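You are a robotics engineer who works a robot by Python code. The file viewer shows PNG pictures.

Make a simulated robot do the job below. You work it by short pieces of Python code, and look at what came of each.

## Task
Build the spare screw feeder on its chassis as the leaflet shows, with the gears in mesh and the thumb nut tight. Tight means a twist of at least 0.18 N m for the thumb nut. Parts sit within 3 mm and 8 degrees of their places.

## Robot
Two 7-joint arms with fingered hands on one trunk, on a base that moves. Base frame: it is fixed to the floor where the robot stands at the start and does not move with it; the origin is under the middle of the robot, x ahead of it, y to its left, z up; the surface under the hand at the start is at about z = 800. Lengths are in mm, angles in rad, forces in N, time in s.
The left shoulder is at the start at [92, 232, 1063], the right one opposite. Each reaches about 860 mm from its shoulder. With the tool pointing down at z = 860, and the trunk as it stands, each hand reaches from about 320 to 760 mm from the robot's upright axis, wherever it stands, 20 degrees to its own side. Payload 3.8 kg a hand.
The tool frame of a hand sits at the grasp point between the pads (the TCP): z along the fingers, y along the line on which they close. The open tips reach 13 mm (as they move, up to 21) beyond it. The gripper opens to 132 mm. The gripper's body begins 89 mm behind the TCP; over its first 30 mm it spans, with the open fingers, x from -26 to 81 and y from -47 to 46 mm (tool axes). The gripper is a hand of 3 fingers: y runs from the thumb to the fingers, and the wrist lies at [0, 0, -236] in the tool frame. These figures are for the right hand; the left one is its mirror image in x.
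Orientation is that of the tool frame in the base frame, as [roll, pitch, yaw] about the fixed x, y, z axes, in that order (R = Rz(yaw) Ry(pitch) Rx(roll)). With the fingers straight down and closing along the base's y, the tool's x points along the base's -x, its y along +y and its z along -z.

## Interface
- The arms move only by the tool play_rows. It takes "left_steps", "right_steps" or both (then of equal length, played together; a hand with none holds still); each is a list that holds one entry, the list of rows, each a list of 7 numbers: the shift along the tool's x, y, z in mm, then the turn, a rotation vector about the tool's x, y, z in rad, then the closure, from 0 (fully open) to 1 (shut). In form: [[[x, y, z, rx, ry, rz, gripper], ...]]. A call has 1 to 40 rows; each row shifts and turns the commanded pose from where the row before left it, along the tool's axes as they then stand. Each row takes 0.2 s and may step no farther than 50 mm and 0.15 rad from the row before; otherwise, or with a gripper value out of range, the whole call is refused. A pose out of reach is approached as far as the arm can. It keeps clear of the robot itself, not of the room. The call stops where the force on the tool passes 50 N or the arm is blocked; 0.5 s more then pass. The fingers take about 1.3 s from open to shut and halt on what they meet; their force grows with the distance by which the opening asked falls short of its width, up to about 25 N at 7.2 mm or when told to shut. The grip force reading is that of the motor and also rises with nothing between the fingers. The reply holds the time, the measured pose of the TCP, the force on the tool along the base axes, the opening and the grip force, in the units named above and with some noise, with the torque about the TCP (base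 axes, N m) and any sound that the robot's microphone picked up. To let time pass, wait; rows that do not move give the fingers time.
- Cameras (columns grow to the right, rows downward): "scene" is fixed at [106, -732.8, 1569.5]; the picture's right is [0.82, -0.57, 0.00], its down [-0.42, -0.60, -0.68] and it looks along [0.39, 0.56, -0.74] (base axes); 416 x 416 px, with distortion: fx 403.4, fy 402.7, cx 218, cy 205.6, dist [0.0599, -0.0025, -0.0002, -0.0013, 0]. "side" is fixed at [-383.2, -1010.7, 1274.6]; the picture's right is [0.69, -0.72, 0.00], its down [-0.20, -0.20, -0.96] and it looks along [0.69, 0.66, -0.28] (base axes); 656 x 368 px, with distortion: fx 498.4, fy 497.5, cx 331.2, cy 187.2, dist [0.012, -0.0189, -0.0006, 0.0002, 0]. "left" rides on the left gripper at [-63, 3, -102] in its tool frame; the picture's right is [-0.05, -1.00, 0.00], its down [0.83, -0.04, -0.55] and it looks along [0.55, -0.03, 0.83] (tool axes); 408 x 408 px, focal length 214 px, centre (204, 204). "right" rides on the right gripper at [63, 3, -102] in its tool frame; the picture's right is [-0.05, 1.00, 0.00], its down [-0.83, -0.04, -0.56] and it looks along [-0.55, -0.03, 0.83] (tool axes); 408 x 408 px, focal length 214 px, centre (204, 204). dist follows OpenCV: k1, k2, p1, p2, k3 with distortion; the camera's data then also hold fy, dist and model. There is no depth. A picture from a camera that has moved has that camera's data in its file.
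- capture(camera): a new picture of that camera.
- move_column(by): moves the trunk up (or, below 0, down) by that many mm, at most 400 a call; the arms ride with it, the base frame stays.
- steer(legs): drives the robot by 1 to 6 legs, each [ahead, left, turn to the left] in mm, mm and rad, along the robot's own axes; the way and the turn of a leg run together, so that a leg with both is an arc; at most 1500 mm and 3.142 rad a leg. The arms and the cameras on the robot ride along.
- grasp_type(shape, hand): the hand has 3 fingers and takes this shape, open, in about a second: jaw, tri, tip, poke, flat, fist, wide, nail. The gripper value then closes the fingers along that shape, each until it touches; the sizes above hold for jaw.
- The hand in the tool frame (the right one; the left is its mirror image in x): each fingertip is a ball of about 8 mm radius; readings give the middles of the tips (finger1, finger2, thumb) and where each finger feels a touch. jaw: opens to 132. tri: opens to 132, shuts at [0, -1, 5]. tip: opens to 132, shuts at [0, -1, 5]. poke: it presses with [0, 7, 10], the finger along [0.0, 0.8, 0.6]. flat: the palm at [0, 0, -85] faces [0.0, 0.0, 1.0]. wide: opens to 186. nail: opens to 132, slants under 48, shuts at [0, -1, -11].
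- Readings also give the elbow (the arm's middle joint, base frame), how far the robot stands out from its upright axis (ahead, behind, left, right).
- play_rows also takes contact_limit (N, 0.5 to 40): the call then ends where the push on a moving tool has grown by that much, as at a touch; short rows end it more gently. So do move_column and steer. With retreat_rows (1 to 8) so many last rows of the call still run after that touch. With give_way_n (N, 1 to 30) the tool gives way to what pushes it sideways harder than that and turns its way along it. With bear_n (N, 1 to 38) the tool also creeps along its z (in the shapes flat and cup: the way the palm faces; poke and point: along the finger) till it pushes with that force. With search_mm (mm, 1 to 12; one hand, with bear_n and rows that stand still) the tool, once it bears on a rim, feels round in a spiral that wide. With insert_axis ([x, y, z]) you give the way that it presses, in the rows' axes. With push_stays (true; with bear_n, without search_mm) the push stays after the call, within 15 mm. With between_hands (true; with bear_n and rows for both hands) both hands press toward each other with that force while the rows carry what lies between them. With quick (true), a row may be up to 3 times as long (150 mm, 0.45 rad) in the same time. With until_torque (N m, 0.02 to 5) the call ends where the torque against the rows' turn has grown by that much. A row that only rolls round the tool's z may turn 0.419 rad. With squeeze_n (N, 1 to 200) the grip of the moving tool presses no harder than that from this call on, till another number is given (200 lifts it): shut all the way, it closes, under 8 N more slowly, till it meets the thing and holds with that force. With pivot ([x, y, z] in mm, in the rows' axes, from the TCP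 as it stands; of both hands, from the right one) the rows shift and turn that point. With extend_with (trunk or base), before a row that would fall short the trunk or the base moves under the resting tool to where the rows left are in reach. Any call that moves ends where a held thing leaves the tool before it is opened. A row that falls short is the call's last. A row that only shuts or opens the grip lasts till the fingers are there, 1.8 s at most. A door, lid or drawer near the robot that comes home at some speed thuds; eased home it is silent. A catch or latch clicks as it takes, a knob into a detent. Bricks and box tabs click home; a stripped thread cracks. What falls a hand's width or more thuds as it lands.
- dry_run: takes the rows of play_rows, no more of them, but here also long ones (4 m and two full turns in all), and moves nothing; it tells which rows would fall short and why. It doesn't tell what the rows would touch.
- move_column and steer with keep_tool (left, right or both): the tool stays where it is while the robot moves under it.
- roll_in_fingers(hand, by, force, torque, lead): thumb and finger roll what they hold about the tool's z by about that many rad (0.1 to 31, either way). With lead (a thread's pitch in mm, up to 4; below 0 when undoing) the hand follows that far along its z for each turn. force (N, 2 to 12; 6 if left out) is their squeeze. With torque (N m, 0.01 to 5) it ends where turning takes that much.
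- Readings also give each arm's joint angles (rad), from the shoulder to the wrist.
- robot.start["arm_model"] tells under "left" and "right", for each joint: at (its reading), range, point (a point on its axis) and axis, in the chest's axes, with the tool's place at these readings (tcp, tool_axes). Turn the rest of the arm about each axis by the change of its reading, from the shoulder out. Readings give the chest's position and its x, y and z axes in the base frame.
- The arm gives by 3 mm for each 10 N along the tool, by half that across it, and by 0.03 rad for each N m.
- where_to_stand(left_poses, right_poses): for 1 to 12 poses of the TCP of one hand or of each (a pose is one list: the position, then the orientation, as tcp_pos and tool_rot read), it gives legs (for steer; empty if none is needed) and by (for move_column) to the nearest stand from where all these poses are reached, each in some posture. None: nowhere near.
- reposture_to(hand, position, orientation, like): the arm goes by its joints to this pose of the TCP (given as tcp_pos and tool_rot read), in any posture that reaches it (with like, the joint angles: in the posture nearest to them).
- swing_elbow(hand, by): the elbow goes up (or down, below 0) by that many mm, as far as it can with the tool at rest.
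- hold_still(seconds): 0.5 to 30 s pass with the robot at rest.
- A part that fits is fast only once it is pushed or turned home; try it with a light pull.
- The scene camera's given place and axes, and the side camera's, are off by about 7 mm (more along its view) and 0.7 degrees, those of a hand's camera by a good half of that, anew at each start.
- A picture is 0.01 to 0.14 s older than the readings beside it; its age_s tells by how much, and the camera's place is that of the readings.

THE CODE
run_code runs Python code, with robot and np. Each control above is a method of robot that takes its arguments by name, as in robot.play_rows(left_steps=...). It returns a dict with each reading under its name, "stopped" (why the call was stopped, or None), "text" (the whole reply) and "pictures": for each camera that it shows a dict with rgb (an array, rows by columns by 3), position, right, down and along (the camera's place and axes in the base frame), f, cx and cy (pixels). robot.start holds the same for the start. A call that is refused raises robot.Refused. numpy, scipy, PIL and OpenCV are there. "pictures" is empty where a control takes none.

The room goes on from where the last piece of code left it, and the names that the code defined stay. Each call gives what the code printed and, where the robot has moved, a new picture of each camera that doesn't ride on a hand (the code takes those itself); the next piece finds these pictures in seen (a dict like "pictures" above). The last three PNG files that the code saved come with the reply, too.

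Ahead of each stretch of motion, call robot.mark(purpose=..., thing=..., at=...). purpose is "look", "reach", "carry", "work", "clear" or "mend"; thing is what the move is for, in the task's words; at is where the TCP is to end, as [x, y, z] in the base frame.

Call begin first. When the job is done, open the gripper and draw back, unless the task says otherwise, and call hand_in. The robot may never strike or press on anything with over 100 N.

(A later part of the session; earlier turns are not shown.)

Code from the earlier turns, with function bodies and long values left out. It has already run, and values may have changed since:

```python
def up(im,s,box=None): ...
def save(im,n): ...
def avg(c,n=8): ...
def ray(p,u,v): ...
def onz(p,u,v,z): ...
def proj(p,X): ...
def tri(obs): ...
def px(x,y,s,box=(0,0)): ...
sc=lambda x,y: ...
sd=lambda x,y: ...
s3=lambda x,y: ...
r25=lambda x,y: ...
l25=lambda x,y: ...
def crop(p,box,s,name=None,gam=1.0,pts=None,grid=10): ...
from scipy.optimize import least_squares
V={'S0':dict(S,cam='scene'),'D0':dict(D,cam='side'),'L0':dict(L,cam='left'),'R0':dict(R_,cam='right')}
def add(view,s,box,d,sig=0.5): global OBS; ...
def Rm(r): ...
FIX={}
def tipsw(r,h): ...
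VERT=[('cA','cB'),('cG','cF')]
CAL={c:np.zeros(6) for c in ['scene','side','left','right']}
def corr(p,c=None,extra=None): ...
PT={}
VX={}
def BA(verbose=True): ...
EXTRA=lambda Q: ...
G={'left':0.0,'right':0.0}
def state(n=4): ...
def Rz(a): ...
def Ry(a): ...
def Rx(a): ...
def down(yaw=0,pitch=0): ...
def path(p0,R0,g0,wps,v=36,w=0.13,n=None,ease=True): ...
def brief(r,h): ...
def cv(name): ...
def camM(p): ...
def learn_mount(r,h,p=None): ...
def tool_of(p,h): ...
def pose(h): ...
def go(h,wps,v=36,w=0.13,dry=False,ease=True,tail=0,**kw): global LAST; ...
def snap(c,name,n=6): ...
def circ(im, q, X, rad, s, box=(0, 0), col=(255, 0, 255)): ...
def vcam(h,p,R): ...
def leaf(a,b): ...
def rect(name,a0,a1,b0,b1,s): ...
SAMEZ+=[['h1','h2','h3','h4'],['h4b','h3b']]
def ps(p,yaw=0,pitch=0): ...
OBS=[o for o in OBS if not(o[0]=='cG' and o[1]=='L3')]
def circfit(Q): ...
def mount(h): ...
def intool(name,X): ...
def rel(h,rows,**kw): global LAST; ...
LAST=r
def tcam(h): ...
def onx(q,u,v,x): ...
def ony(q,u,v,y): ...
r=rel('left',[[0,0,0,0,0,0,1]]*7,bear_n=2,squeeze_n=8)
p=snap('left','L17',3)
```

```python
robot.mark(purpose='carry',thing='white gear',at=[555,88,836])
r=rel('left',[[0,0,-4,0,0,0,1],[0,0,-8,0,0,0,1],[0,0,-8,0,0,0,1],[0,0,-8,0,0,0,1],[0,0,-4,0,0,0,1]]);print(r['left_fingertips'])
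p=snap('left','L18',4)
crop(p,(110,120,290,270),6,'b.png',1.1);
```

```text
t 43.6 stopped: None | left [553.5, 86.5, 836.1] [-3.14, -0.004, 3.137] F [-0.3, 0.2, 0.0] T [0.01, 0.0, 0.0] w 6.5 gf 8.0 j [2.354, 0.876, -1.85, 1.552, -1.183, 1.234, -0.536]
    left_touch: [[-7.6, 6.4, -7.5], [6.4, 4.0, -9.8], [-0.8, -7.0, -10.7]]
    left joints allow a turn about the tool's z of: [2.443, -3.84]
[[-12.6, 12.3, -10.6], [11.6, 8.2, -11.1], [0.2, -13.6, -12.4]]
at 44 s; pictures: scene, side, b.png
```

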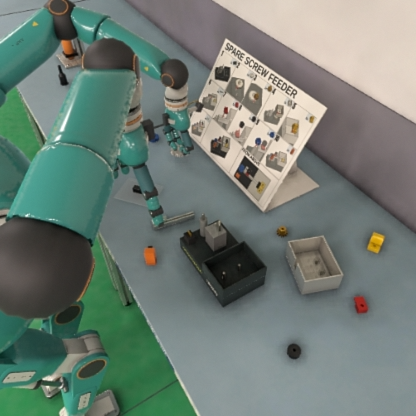

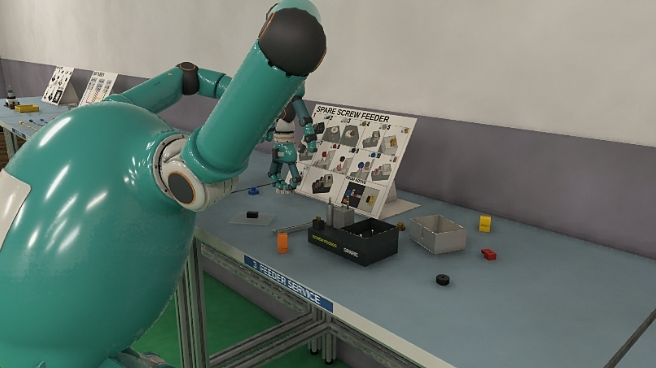

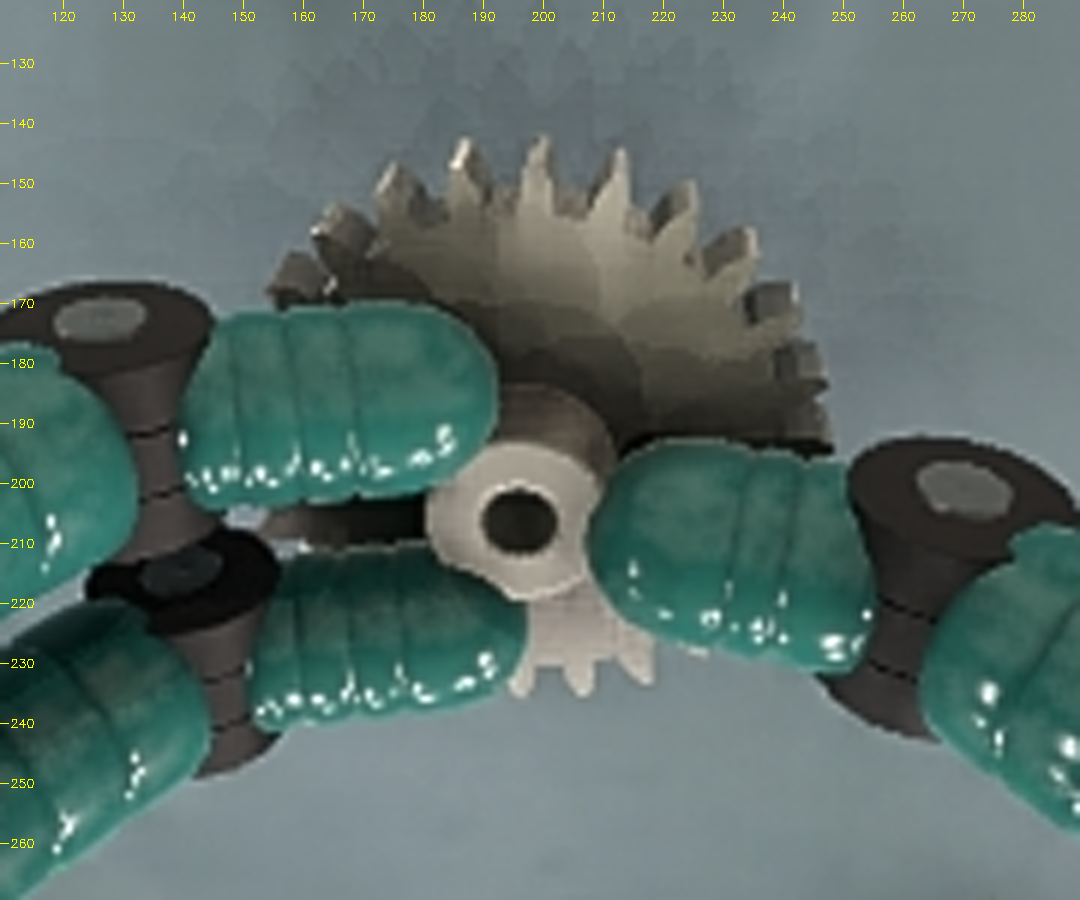

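```python
crop(V['L0'],(100,210,320,408),5,'a.png',0.7);crop(V['L3'],(100,310,320,408),5,'b.png',0.7);crop(V['L6'],(100,310,350,408),5,'c.png',0.7);
```

```text
at 44 s; pictures: a.png, b.png, c.png
```

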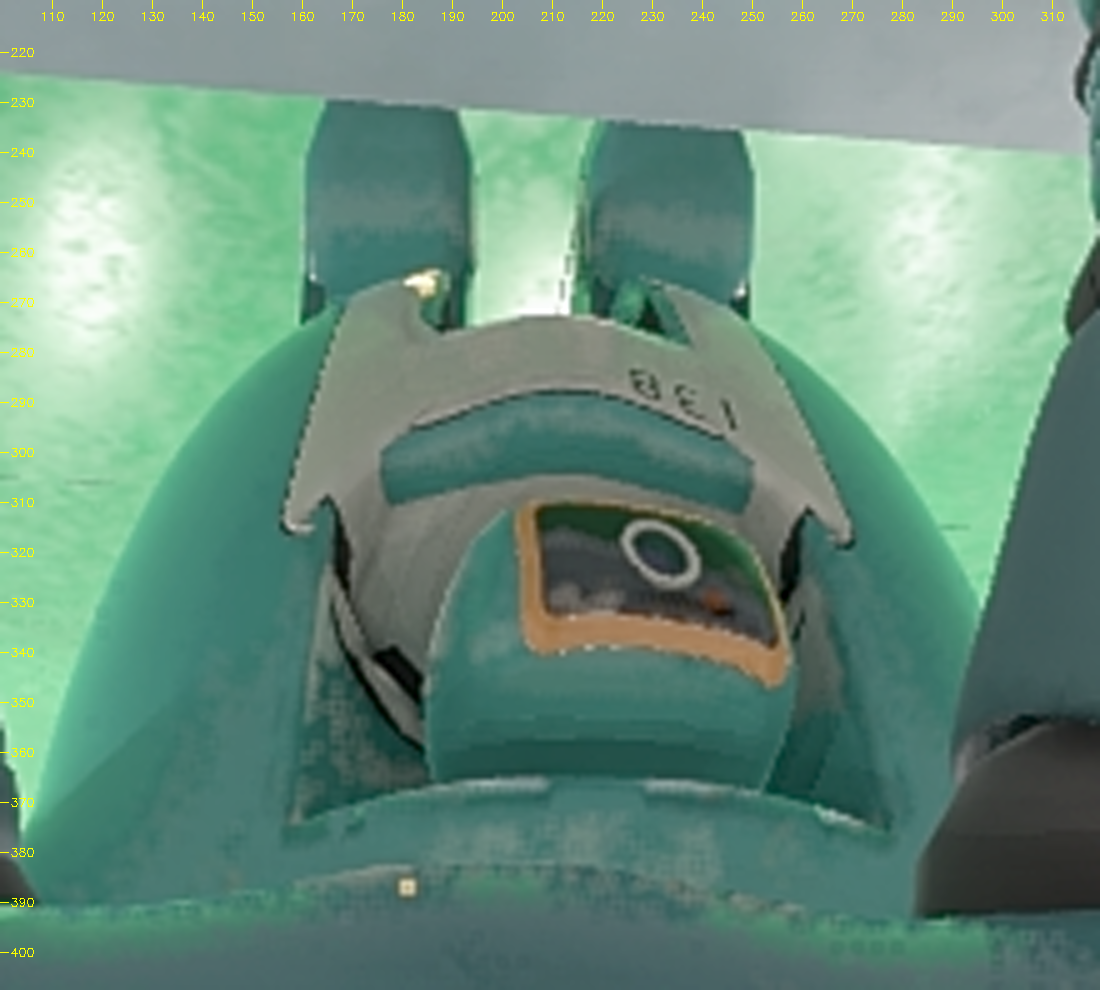

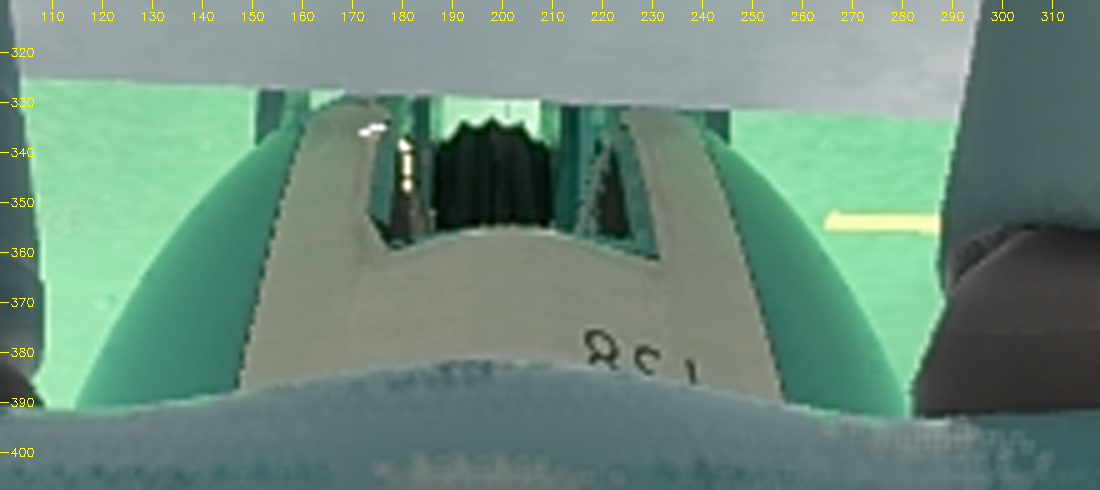

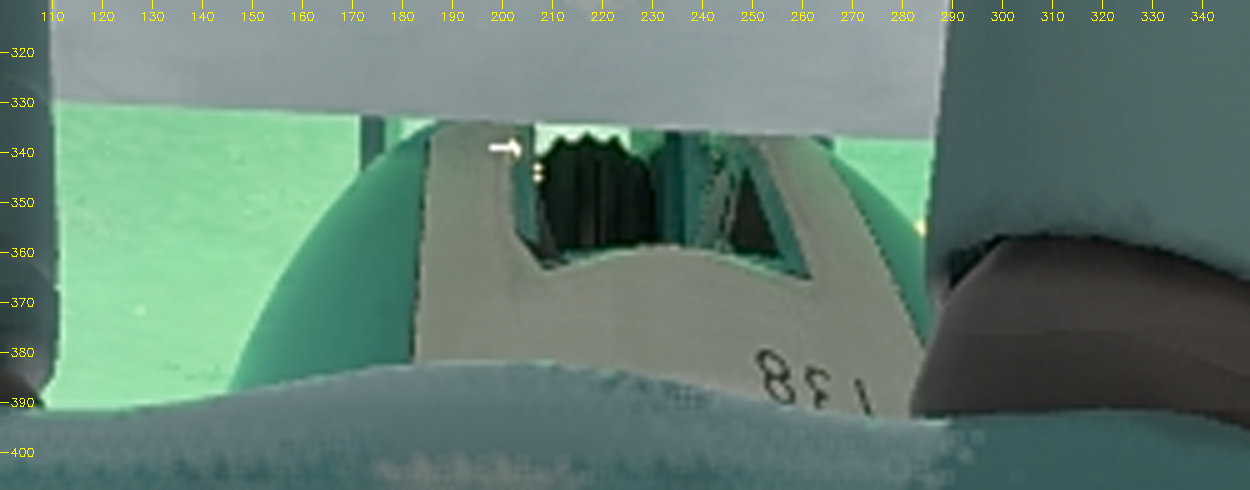

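```python
for n,a,b in [('8',(645,382),(600,350)),('notchR',(693,350),(659,260)),('notchL',(440,332),(388,250)),('tipR',(657,282),(622,110)),('mid',(555,316),(510,227))]:
    print(n,tri([(cv('L0'),*px(*a,5,(100,210))),(cv('L3'),*px(*b,5,(100,310)))]))
def go2(wl,wr,v=36,w=0.13,dry=False,**kw):
    global LAST
    pl,Rl=pose('left');pr,Rr=pose('right')
    n=max(len(path(pl,Rl,G['left'],wl,v,w)),len(path(pr,Rr,G['right'],wr,v,w)))
    while True:
        a=path(pl,Rl,G['left'],wl,v,w,n=n);b=path(pr,Rr,G['right'],wr,v,w,n=n)
        if len(a)==len(b):break
        n=max(len(a),len(b))
    if dry: print(n,robot.dry_run(left_steps=[a],right_steps=[b])['text']);return
    r=robot.play_rows(left_steps=[a],right_steps=[b],**kw);G['left']=a[-1][6];G['right']=b[-1][6];LAST=r
    brief(r,'left');brief(r,'right');return r
go2([([520,30,915],down(0),None),([385,-130,940],down(0),None)],[([400,-345,1010],down(0),None)],dry=True)
```

```text
8 (array([143.39721021, -28.22128178, 832.02872009]), [array([-0.3, -0.1]), array([0.4, 0.1])])
notchR (array([111.3744524 , -57.46491104, 792.10945097]), [array([-0.1, -0. ]), array([0.1, 0. ])])
notchL (array([119.5131773 ,  52.45432032, 793.56597532]), [array([0., 0.]), array([-0.1, -0. ])])
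tipR (array([ 56.67489394, -56.33299106, 708.02264888]), [array([-0.6, -0.1]), array([0.6, 0.1])])
mid (array([123.3517025 ,   3.6785423 , 786.17334196]), [array([-0.2, -0. ]), array([0.2, 0. ])])
10 every row is in reach
left fingertips at the last pose, as now bent (base frame): [[396.0, -120.0, 949.0], [372.0, -124.0, 949.0], [384.0, -145.0, 951.0]]
right fingertips at the last pose, as now bent (base frame): [[388.0, -272.0, 1005.0], [412.0, -272.0, 1005.0], [400.0, -421.0, 1006.0]]
at 44 s; pictures: scene, side
```

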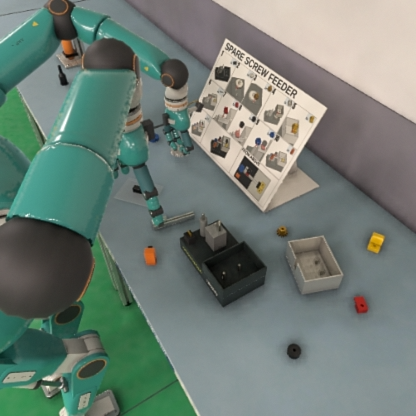

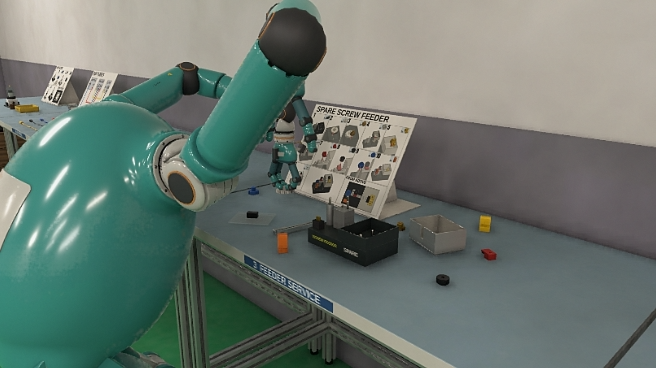

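```python
wl=[([520,30,915],down(15),None),([385,-130,940],down(52),None)];wr=[([440,-345,1000],down(0),None)]
go2(wl,wr,v=30,dry=True)
robot.mark(purpose='carry',thing='white gear',at=[385,-130,940])
r=go2(wl,wr,v=30);print(r['left_fingertips'])
p=snap('left','L19',6);snap('right','R1',6)
crop(p,(0,0,408,408),3,'a.png',0.8,grid=0);crop(V['R1'],(0,0,408,408),3,'b.png',0.8,grid=0);
```

```text
12 every row is in reach
left fingertips at the last pose, as now bent (base frame): [[382.0, -115.0, 949.0], [371.0, -136.0, 949.0], [395.0, -140.0, 951.0]]
right fingertips at the last pose, as now bent (base frame): [[428.0, -272.0, 995.0], [452.0, -272.0, 995.0], [440.0, -421.0, 996.0]]
t 46.4 stopped: None | left [383.3, -132.4, 937.4] [-3.141, 0.008, -2.234] F [0.2, 0.4, 0.4] T [0.05, -0.03, -0.02] w 5.7 gf 8.2 j [2.695, 0.424, -1.688, 1.571, -0.941, 1.292, 0.883]
    left_touch: [[-6.8, 5.9, -6.1], [6.0, 3.7, -9.7], [-0.7, -7.8, -11.0]]
    left joints allow a turn about the tool's z of: [4.014, -2.269]
    right joints allow a turn about the tool's z of: [1.047, -5.236]
t 46.4 stopped: None | right [439.1, -345.6, 999.7] [-3.141, -0.001, 3.141] F [-0.8, -0.2, -0.4] T [0.01, 0.01, -0.02] w 132.0 gf 0.1 j [0.304, 2.346, 0.346, 1.794, -0.855, 1.463, 2.061]
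    left joints allow a turn about the tool's z of: [4.014, -2.269]
    right joints allow a turn about the tool's z of: [1.047, -5.236]
[[-12.6, 12.3, -10.6], [11.6, 8.2, -11.1], [0.3, -12.9, -12.2]]
at 46 s; pictures: scene, side, a.png, b.png
```

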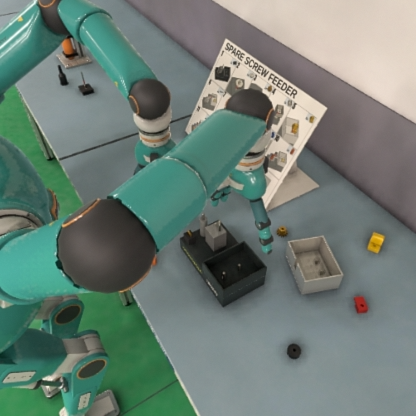

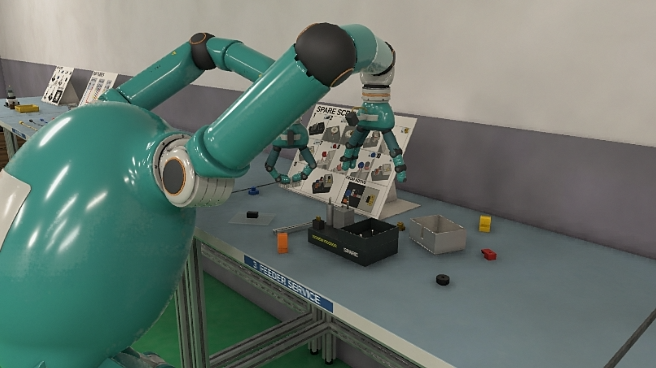

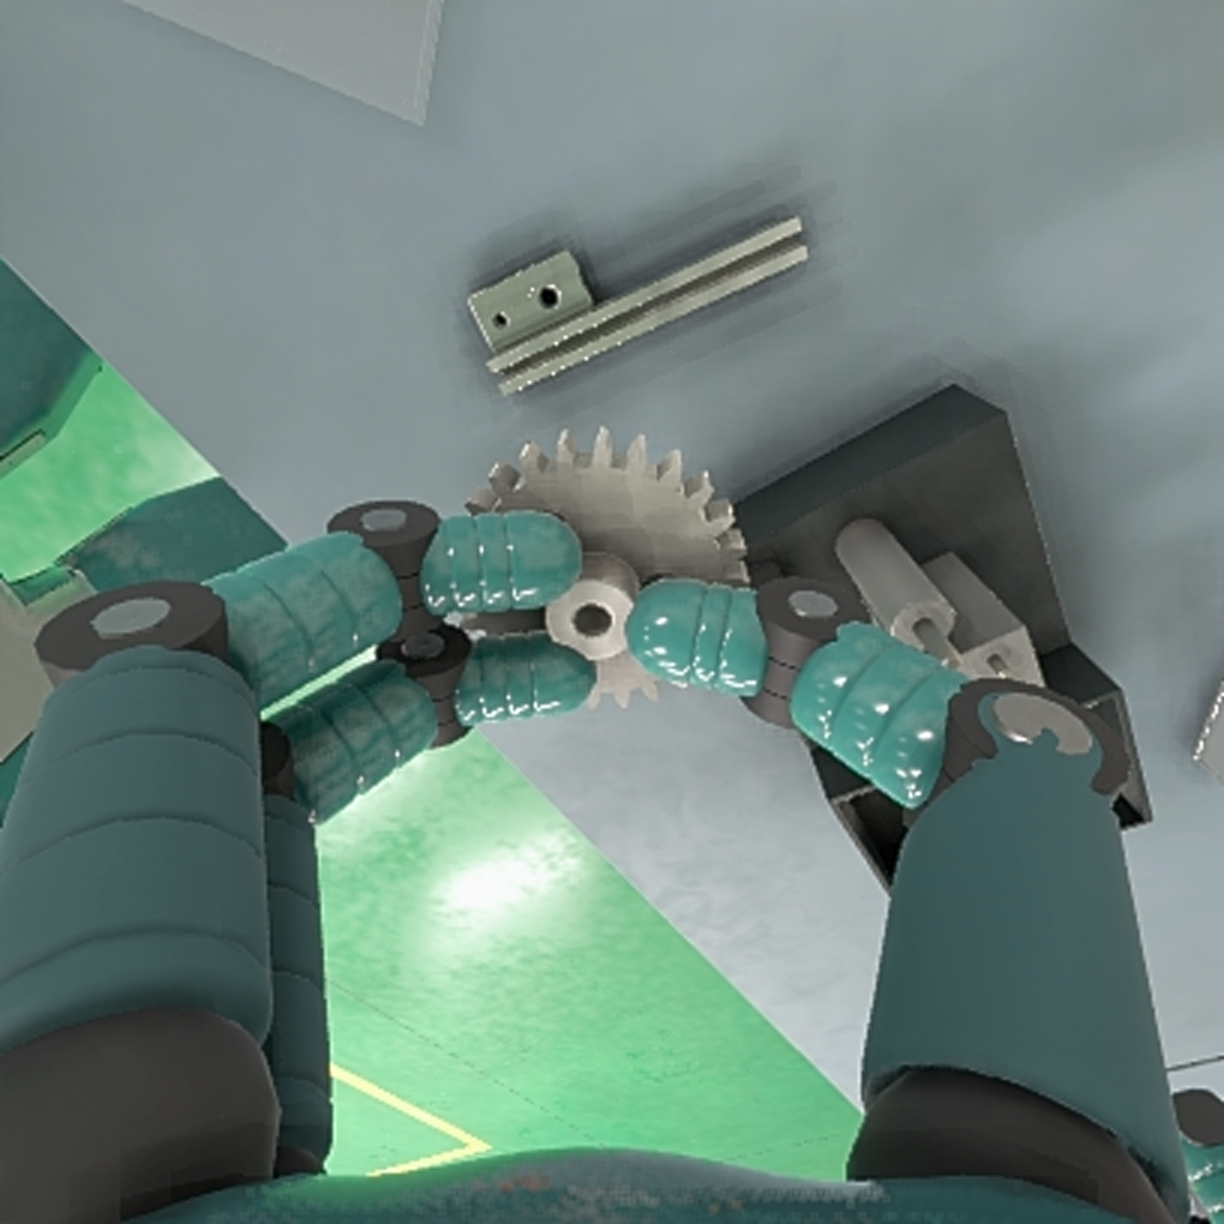

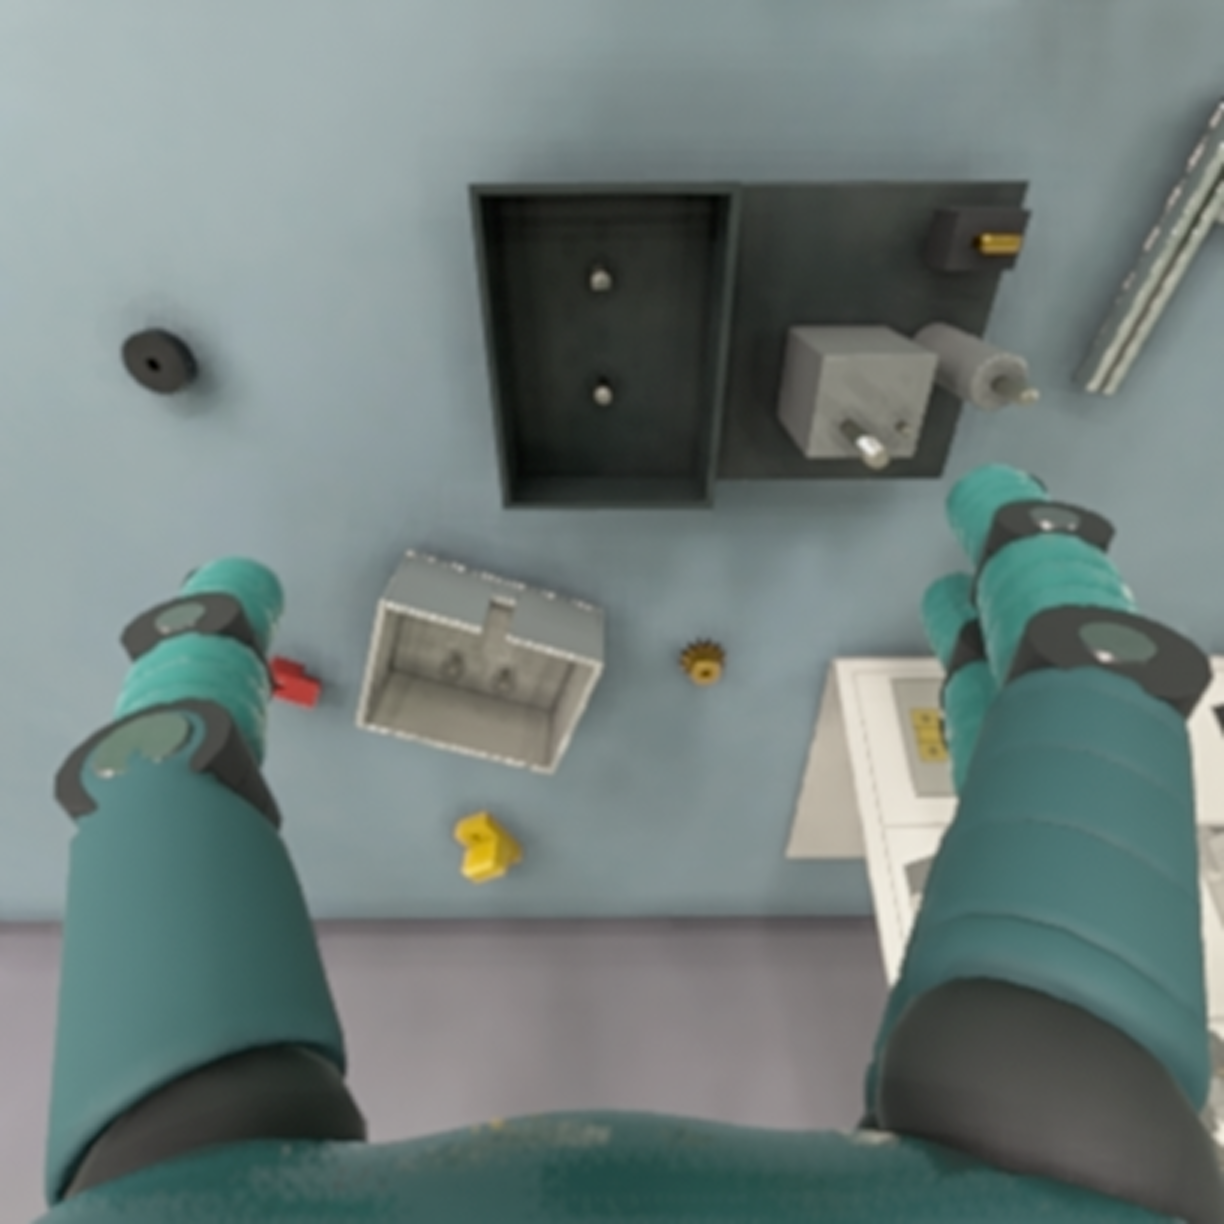

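```python
crop(V['R1'],(145,50,355,180),6,'a.png',0.65);crop(V['L19'],(230,115,408,290),6,'b.png',0.7);crop(V['L19'],(140,55,290,145),8,'c.png',0.9);
```

```text
at 46 s; pictures: a.png, b.png, c.png
```

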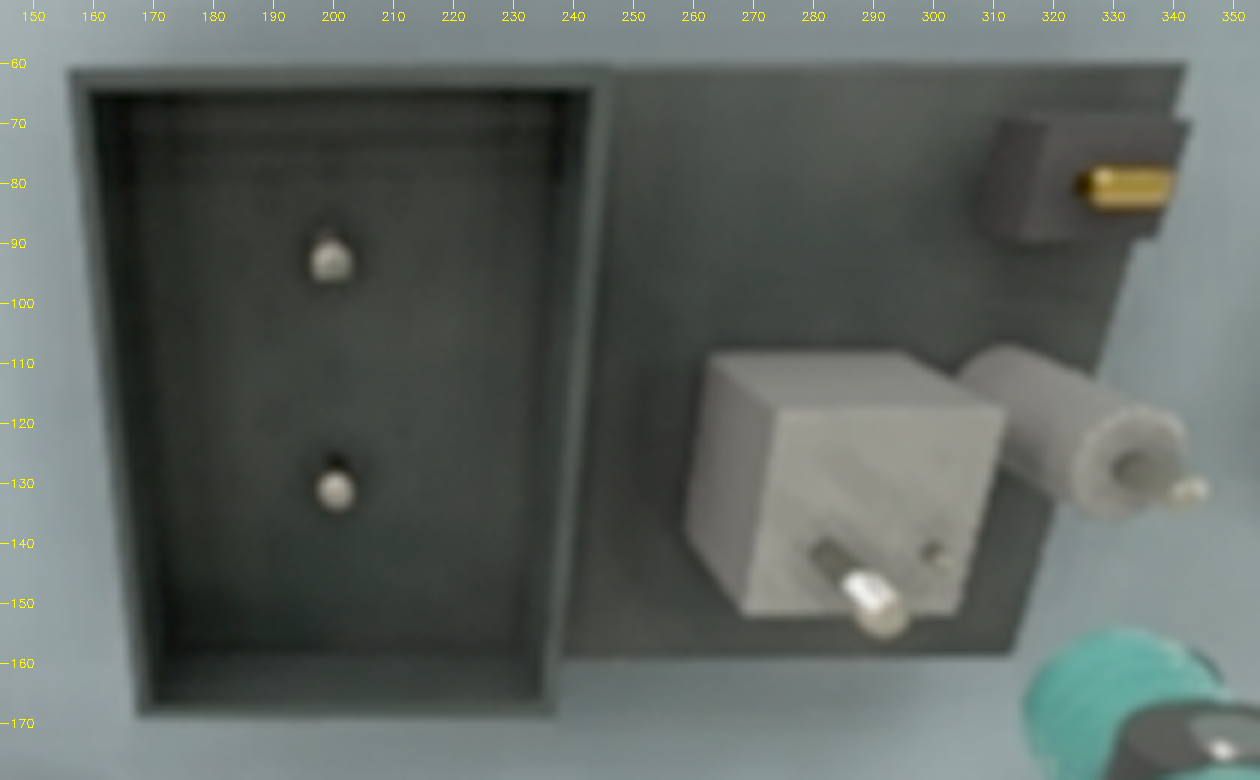

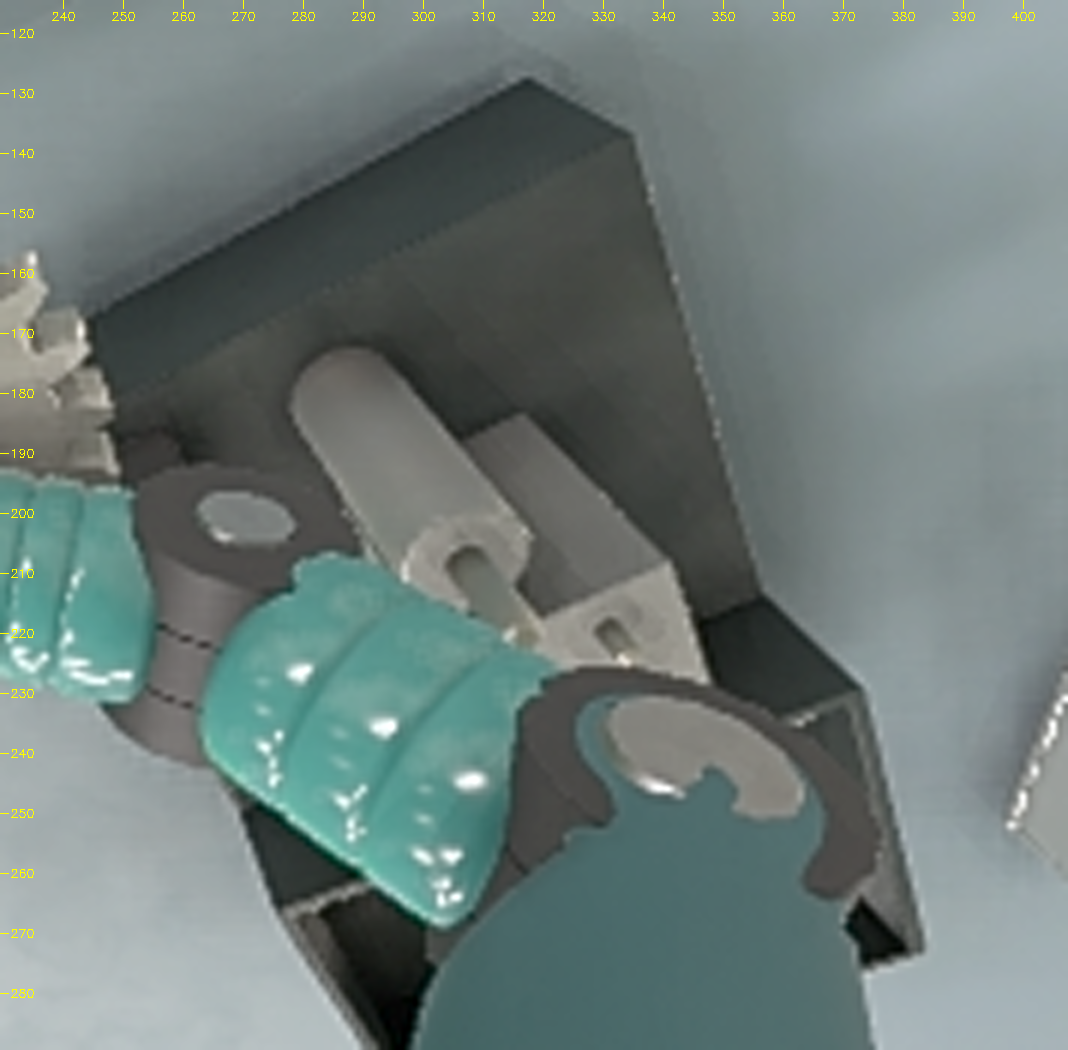

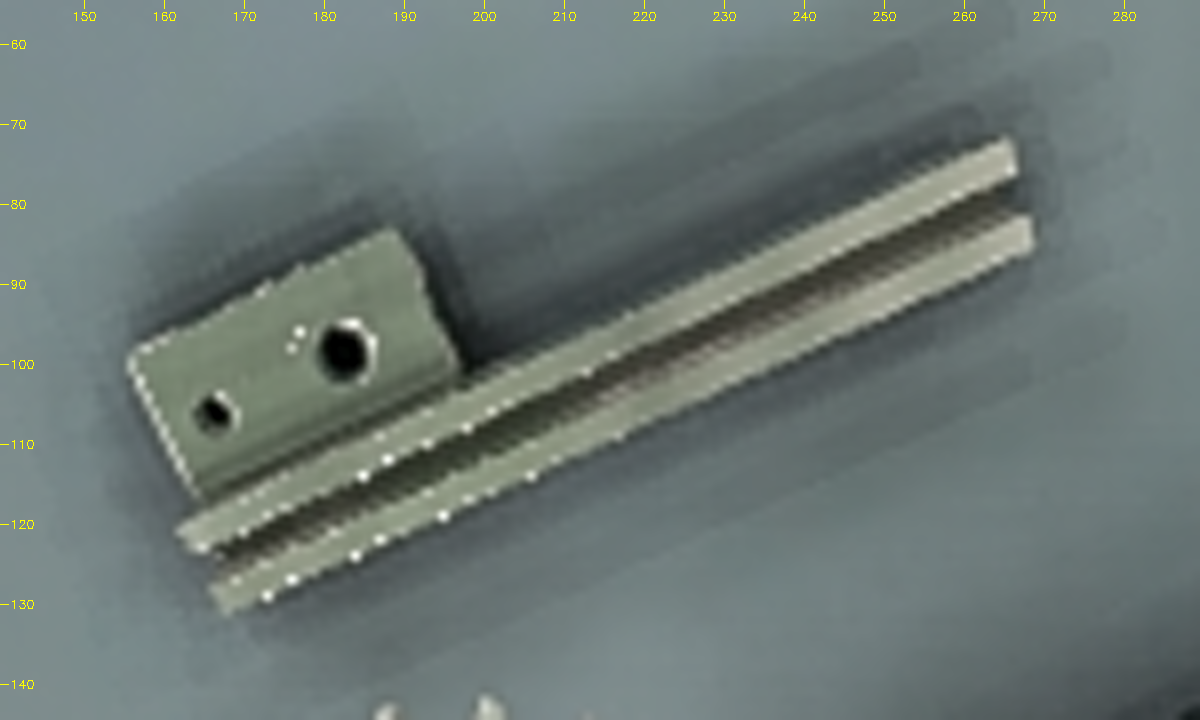

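```python
add('R1',6,(145,50),dict(cB=(66,68),cE=(611,65),cC=(137,718),cD=(556,718),cF=(1188,63),cH=(1012,657),pin1=(331,263),pin2=(336,493),blk=(776,408),blk2=(1005,407),blk3=(957,614),blk4=(744,616),post=(1194,491),stud=(887,617),spin=(944,558),sock1=(1193,121),sock2=(1156,238),sock3=(1048,121)),0.4)
add('L19',6,(230,115),dict(cH=(634,134),cHb=(528,76),cD=(863,688),cC=(925,952),blk3=(669,559),spin=(628,661),post=(526,640),cE=(278,909),h4x=(1,1)),0.4);OBS=[o for o in OBS if o[0]!='h4x']
add('L19',8,(140,55),dict(railH=(345,352),railh=(215,414),railE=(1022,194),railS=(199,574)),0.4)
add('L19',3,(0,0),dict(lid3=(424,126)),0.5)
add('L0',4.5,(140,80),dict(railh=(662,428),railS=(695,471)))
add('R1',3,(0,0),dict(nut=(153,364),pinion=(705,673),lBR=(833,659),h4=(381,601),h1=(603,662),h2=(553,772),h3=(358,725),railE=(1100,392)),0.5)
add('S0',8,(135,200),dict(stud=(677,170),blk2=(560,216),blk4=(733,255),spin=(647,187)),0.6)
add('D0',10,(295,190),dict(stud=(529,62),blk4=(590,197),sock1=(177,306)),0.6)
add('R0',5.5,(90,100),dict(stud=(550,732),blk2=(641,598)),0.6)
SAMEZ+=[['blk','blk2','blk3','blk4'],['sock1','sock2','sock3']];SAMEZ[0]+=['cHb'];VERT+=[('cHb','cH')]
import inspect
def BA(verbose=True,show=None):
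    names=sorted({o[0] for o in OBS}-set(FIX))
    cams=list(CAL); hv=[v for v in V if V[v]['cam'] in('left','right') and any(o[1]==v for o in OBS)]
    for n in names:
        if n not in PT:
            ob=[(corr(V[o[1]]),o[2],o[3]) for o in OBS if o[0]==n]
            PT[n]=tri(ob)[0] if len(ob)>1 else onz(*ob[0],820)
    x0=np.concatenate([CAL[c] for c in cams]+[VX.get(v,np.zeros(6)) for v in hv]+[PT[n] for n in names])
    nc=6*len(cams)+6*len(hv)
    byv={}
    for o in OBS: byv.setdefault(o[1],[]).append(o)
    def un(x):
        C={c:x[6*i:6*i+6] for i,c in enumerate(cams)}
        E={v:x[24+6*i:30+6*i] for i,v in enumerate(hv)}
        Q={n:x[nc+3*i:nc+3*i+3] for i,n in enumerate(names)};Q.update(FIX);return C,E,Q
    def f(x,det=False):
        C,E,Q=un(x);r=[];dd=[]
        for v,os_ in byv.items():
            q=corr(V[v],C[V[v]['cam']],E.get(v))
            e=proj(q,[Q[o[0]] for o in os_])-np.array([[o[2],o[3]] for o in os_])
            r.append((e/np.array([[o[4]] for o in os_])).ravel())
            if det: dd+=[(o[0],v,ee.round(1).tolist()) for o,ee in zip(os_,e)]
        if det: return dd
        for c in cams:
            k=1 if c in('scene','side') else 0.6
            r.append(C[c]/(k*np.array([.009,.009,.009,5,5,8])))
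        for v in hv: r.append(E[v]/(np.array([.002,.002,.002,.7,.7,.7])*V[v].get('loose',1)))
        for g in SAMEZ:
            g=[n for n in g if n in Q]
            if len(g)>1: z=np.array([Q[n][2] for n in g]);r.append((z-z.mean())/0.15)
        for a,b in VERT:
            if a in Q and b in Q: r.append((Q[a]-Q[b])[:2]/0.2)
        r.append(np.array(EXTRA(Q,C),float))
        return np.concatenate(r)
    s=least_squares(f,x0,x_scale='jac',loss='soft_l1',f_scale=2,max_nfev=25)
    C,E,Q=un(s.x);CAL.update(C);VX.update(E);PT.update(Q)
    if verbose:
        print('cost',s.cost,len(s.fun)-len(s.x))
        for c in cams: print(c,np.degrees(C[c][:3]).round(2),C[c][3:].round(1))
        print([d for d in f(s.x,True) if np.abs(d[2]).max()>1.0])
        print({v:E[v][3:].round(1).tolist() for v in hv})
        print('; '.join('%s %s'%(n,PT[n].round(1).tolist()) for n in (show or names)))
EXTRA=lambda Q,C:[(Q['gear'][2]-817.3)/1.0,(np.linalg.norm(Q['pin1']-Q['pin2'])-39)/0.3]
BA()
```

```text
cost 61.75257785225867 229
scene [1.12 0.2  0.14] [ 6.7 -3.5  0.2]
side [-0.4  -0.08 -0.09] [ 0.1 -1.2  0.4]
left [0.34 0.28 0.05] [1.9 1.  0.1]
right [-0.22  0.06  0.38] [ 1.9 -0.2 -1.8]
[('cE', 'S0', [0.2, -1.1]), ('f6', 'S0', [-1.3, 0.8]), ('blk', 'D0', [-0.0, 1.1]), ('f5', 'D0', [1.4, -0.8]), ('sock1', 'D0', [-0.7, 1.1]), ('pinion', 'R0', [0.0, 1.4])]
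{'L0': [-0.1, 0.0, 0.0], 'R0': [-0.1, -0.2, -0.7], 'L1': [0.2, 0.1, -0.0], 'L2': [-0.1, -0.0, -0.0], 'L3': [0.1, 0.3, -0.0], 'L19': [-0.1, -0.4, 0.1], 'R1': [0.2, 0.2, 0.6]}
blk [425.1, -273.3, 886.5]; blk2 [427.1, -236.3, 886.4]; blk3 [461.1, -237.3, 886.5]; blk4 [459.6, -274.6, 886.4]; cA [373.5, -382.4, 802.2]; cB [373.5, -382.4, 866.6]; cC [481.5, -388.3, 866.5]; cD [486.2, -304.6, 866.6]; cE [377.7, -298.8, 866.5]; cF [383.5, -194.7, 838.1]; cG [383.4, -194.7, 802.2]; cH [491.6, -200.3, 838.1]; cHb [491.6, -200.2, 802.2]; f1 [668.5, -72.4, 870.1]; f2 [632.1, -71.1, 814.3]; f3 [673.4, -52.2, 886.1]; f4 [631.6, -49.3, 810.4]; f5 [717.6, -55.1, 962.9]; f6 [719.9, 25.2, 963.6]; f7 [754.9, -218.0, 1039.6]; f8 [704.5, -210.9, 965.1]; gear [551.2, 23.0, 816.1]; h1 [573.8, -354.1, 852.0]; h2 [651.8, -387.9, 851.9]; h3 [608.4, -488.2, 851.9]; h3b [607.9, -489.4, 802.2]; h4 [530.7, -455.3, 852.0]; h4b [531.9, -455.9, 802.2]; lBL [640.4, 200.7, 802.2]; lBR [619.2, -220.4, 802.2]; lTL [791.7, 193.3, 1062.3]; lTR [770.9, -227.6, 1062.3]; lid1 [392.0, 101.4, 802.9]; lid2 [455.6, 12.3, 803.0]; lid3 [387.3, -36.9, 802.9]; lid4 [323.5, 52.0, 802.9]; nut [429.1, -540.0, 812.7]; pin1 [403.3, -343.8, 857.3]; pin2 [442.1, -345.7, 857.3]; pinion [612.9, -298.2, 815.6]; post [435.8, -216.4, 909.0]; railE [465.2, -125.4, 812.5]; railH [389.8, -94.1, 806.4]; railS [359.1, -103.4, 810.7]; railh [372.4, -90.1, 807.1]; red [611.6, -549.1, 811.2]; sock1 [391.3, -199.7, 853.1]; sock2 [408.4, -200.8, 853.1]; sock3 [389.8, -223.7, 853.1]; spin [448.9, -244.8, 893.8]; stud [448.6, -262.8, 918.7]
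at 46 s; pictures: none, as the robot has not moved
```

```python
robot.mark(purpose='carry',thing='white gear',at=[444,-332,938])
r=robot.steer(legs=[[59,-200,0]]);LAST=r;print(r['text'])
p=snap('left','L20',6);snap('right','R2',6)
crop(p,(0,0,408,408),3,'a.png',0.7,grid=0);crop(V['R2'],(0,0,408,408),3,'b.png',0.8,grid=0);
```

```text
clock: 48.8
left_tcp_pos: [443.6, -332.2, 938.9]
left_tool_rot: [3.14, 0.006, -2.237]
left_force: [-0.2, -0.5, -0.6]
left_ft_torque: [-0.02, 0.0, -0.02]
left_grip_width: 5.7
left_grasp_force: 7.6
left_shape: nail
left_fingertips: [[-12.6, 12.3, -10.6], [11.6, 8.2, -11.1], [0.3, -12.9, -12.2]]
left_touch: [[-7.9, 5.9, -5.4], [5.8, 4.2, -9.9], [0.2, -7.8, -10.3]]
left_joint angles: [2.695, 0.426, -1.688, 1.571, -0.941, 1.292, 0.881]
left_elbow: [408.8, -43.9, 1240.6]
right_tcp_pos: [496.9, -545.4, 1001.4]
right_tool_rot: [-3.141, -0.001, 3.139]
right_force: [0.5, 0.6, -0.3]
right_ft_torque: [-0.02, 0.0, 0.03]
right_grip_width: 132.0
right_grasp_force: 0.0
right_shape: jaw
right_fingertips: [[11.3, 73.8, 5.7], [-11.6, 74.5, 5.4], [0.4, -75.5, 3.9]]
right_joint angles: [0.304, 2.344, 0.346, 1.796, -0.857, 1.463, 2.061]
right_elbow: [223.2, -665.4, 1245.5]
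trunk travel left (down, up): [-348.0, 133.0]
robot x, y, heading: [61.1, -199.1, -0.0]
stands out: [489.0, 280.0, 300.0, 545.0]
chest position: [104.8, -200.2, 1047.6]
chest axes: [[0.873, -0.0017, -0.4878], [0.0016, 1.0, -0.0006], [0.4878, -0.0002, 0.873]]
at 49 s; pictures: scene, side, a.png, b.png
```

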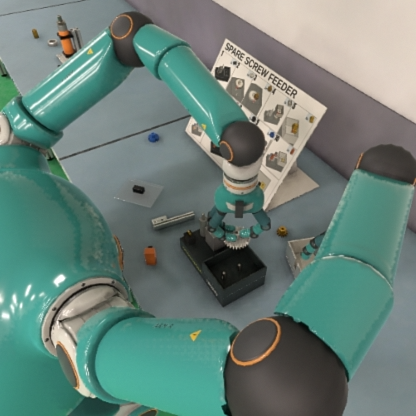

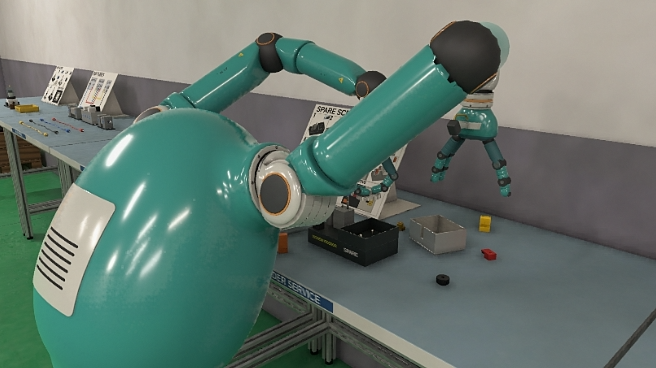

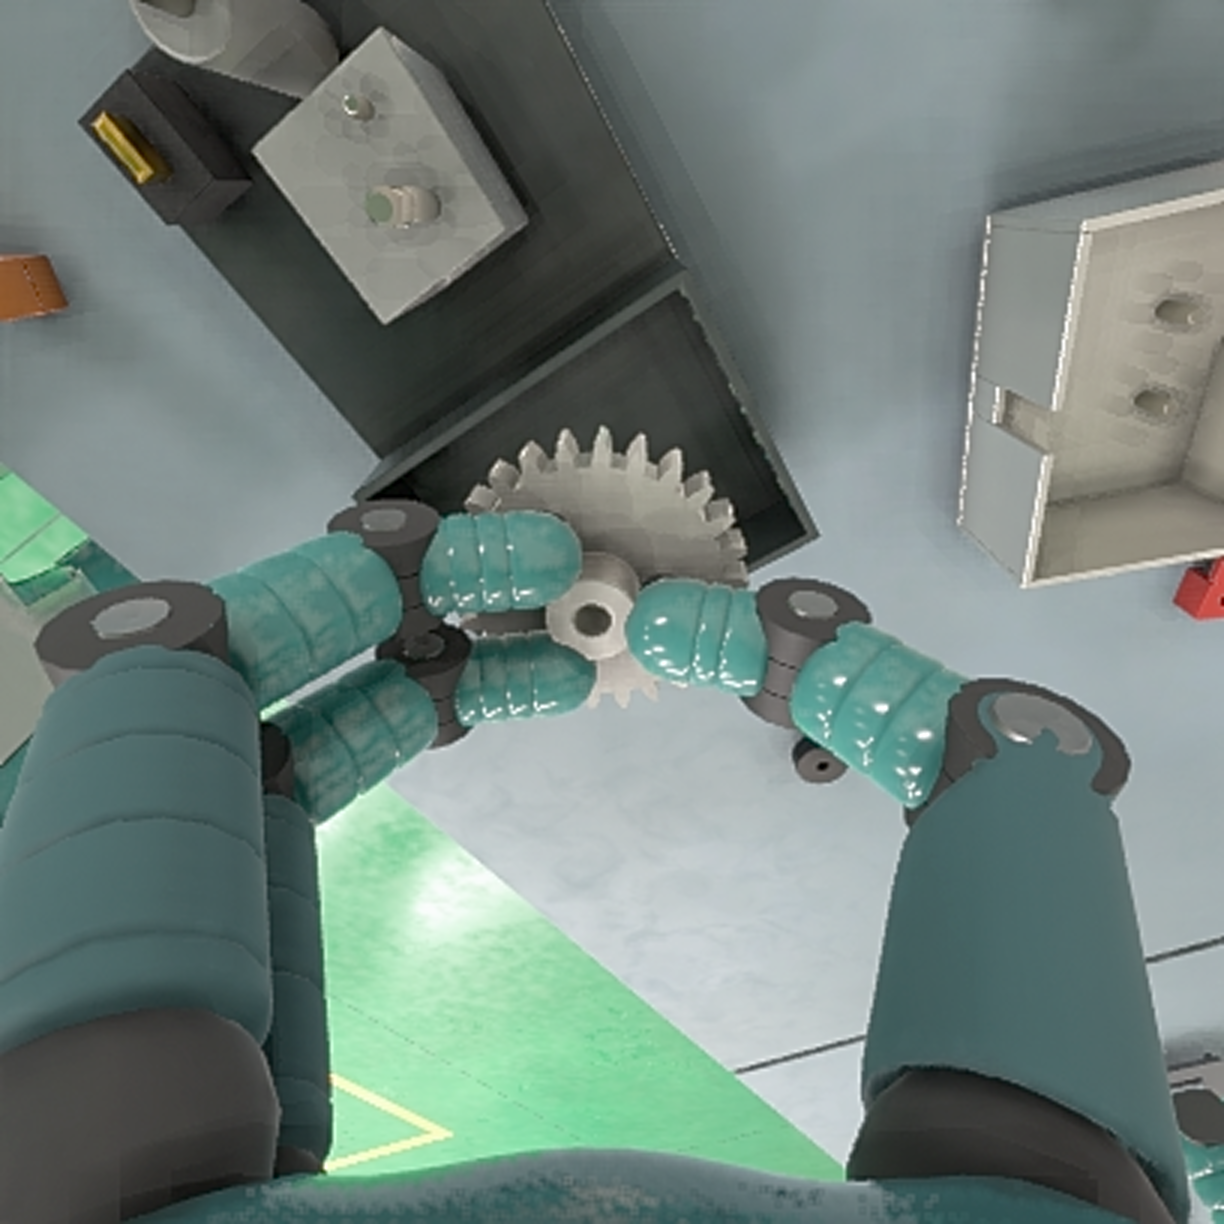

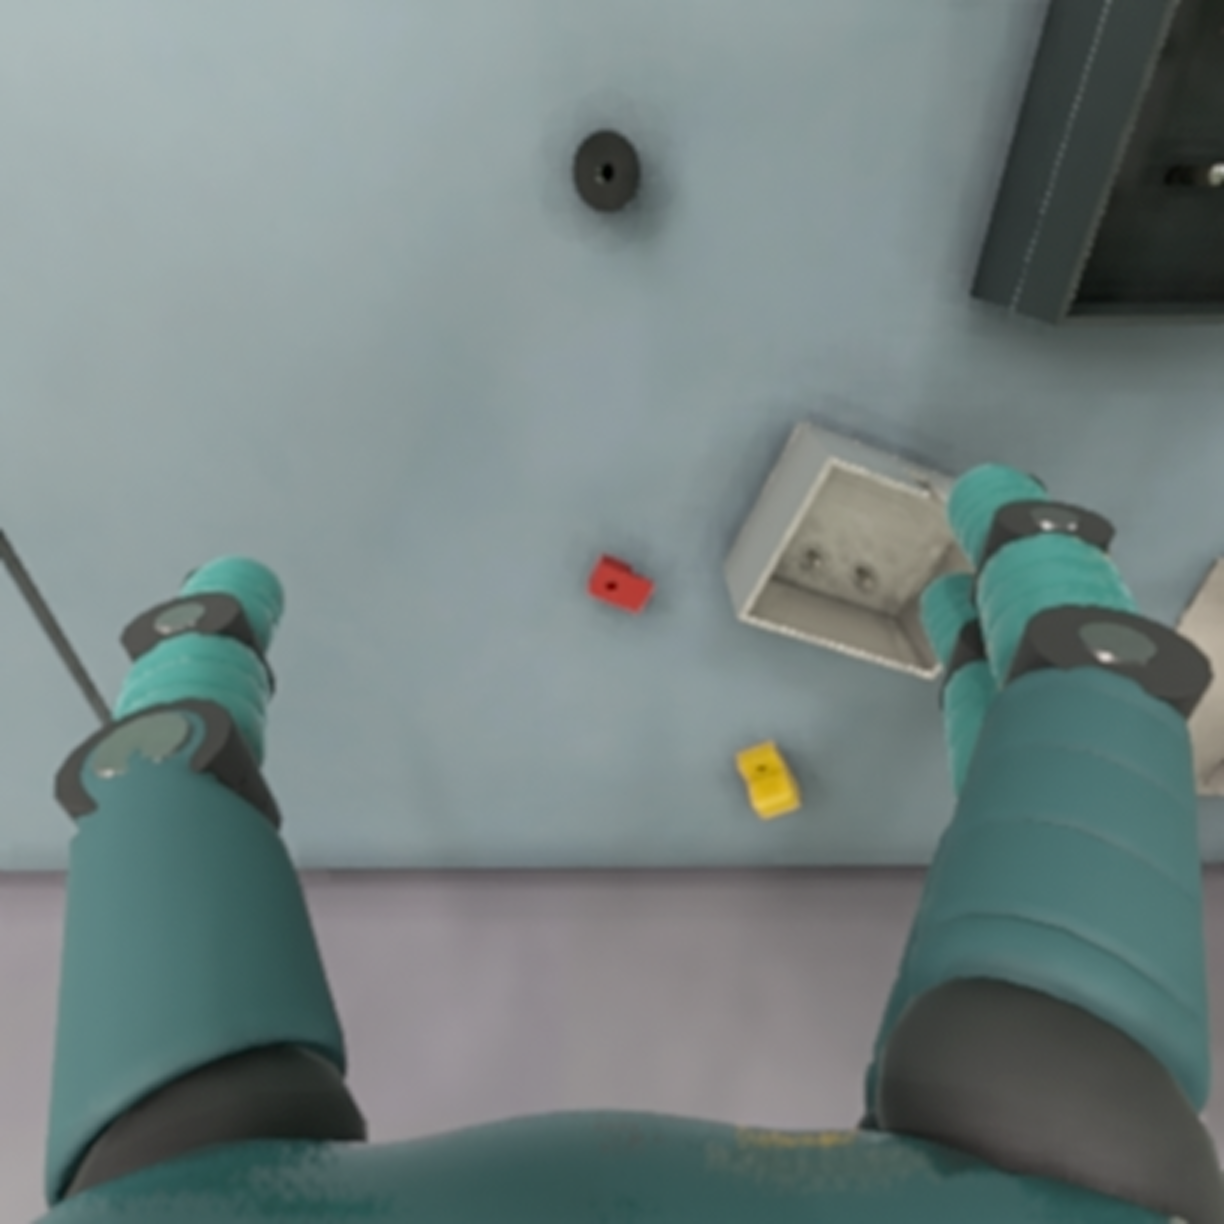

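```python
crop(V['L20'],(10,0,190,120),7,'a.png',0.7);crop(V['L20'],(105,75,285,245),7,'b.png',0.7);crop(V['L20'],(300,40,408,215),6.5,'c.png',1.0);
```

```text
at 49 s; pictures: a.png, b.png, c.png
```

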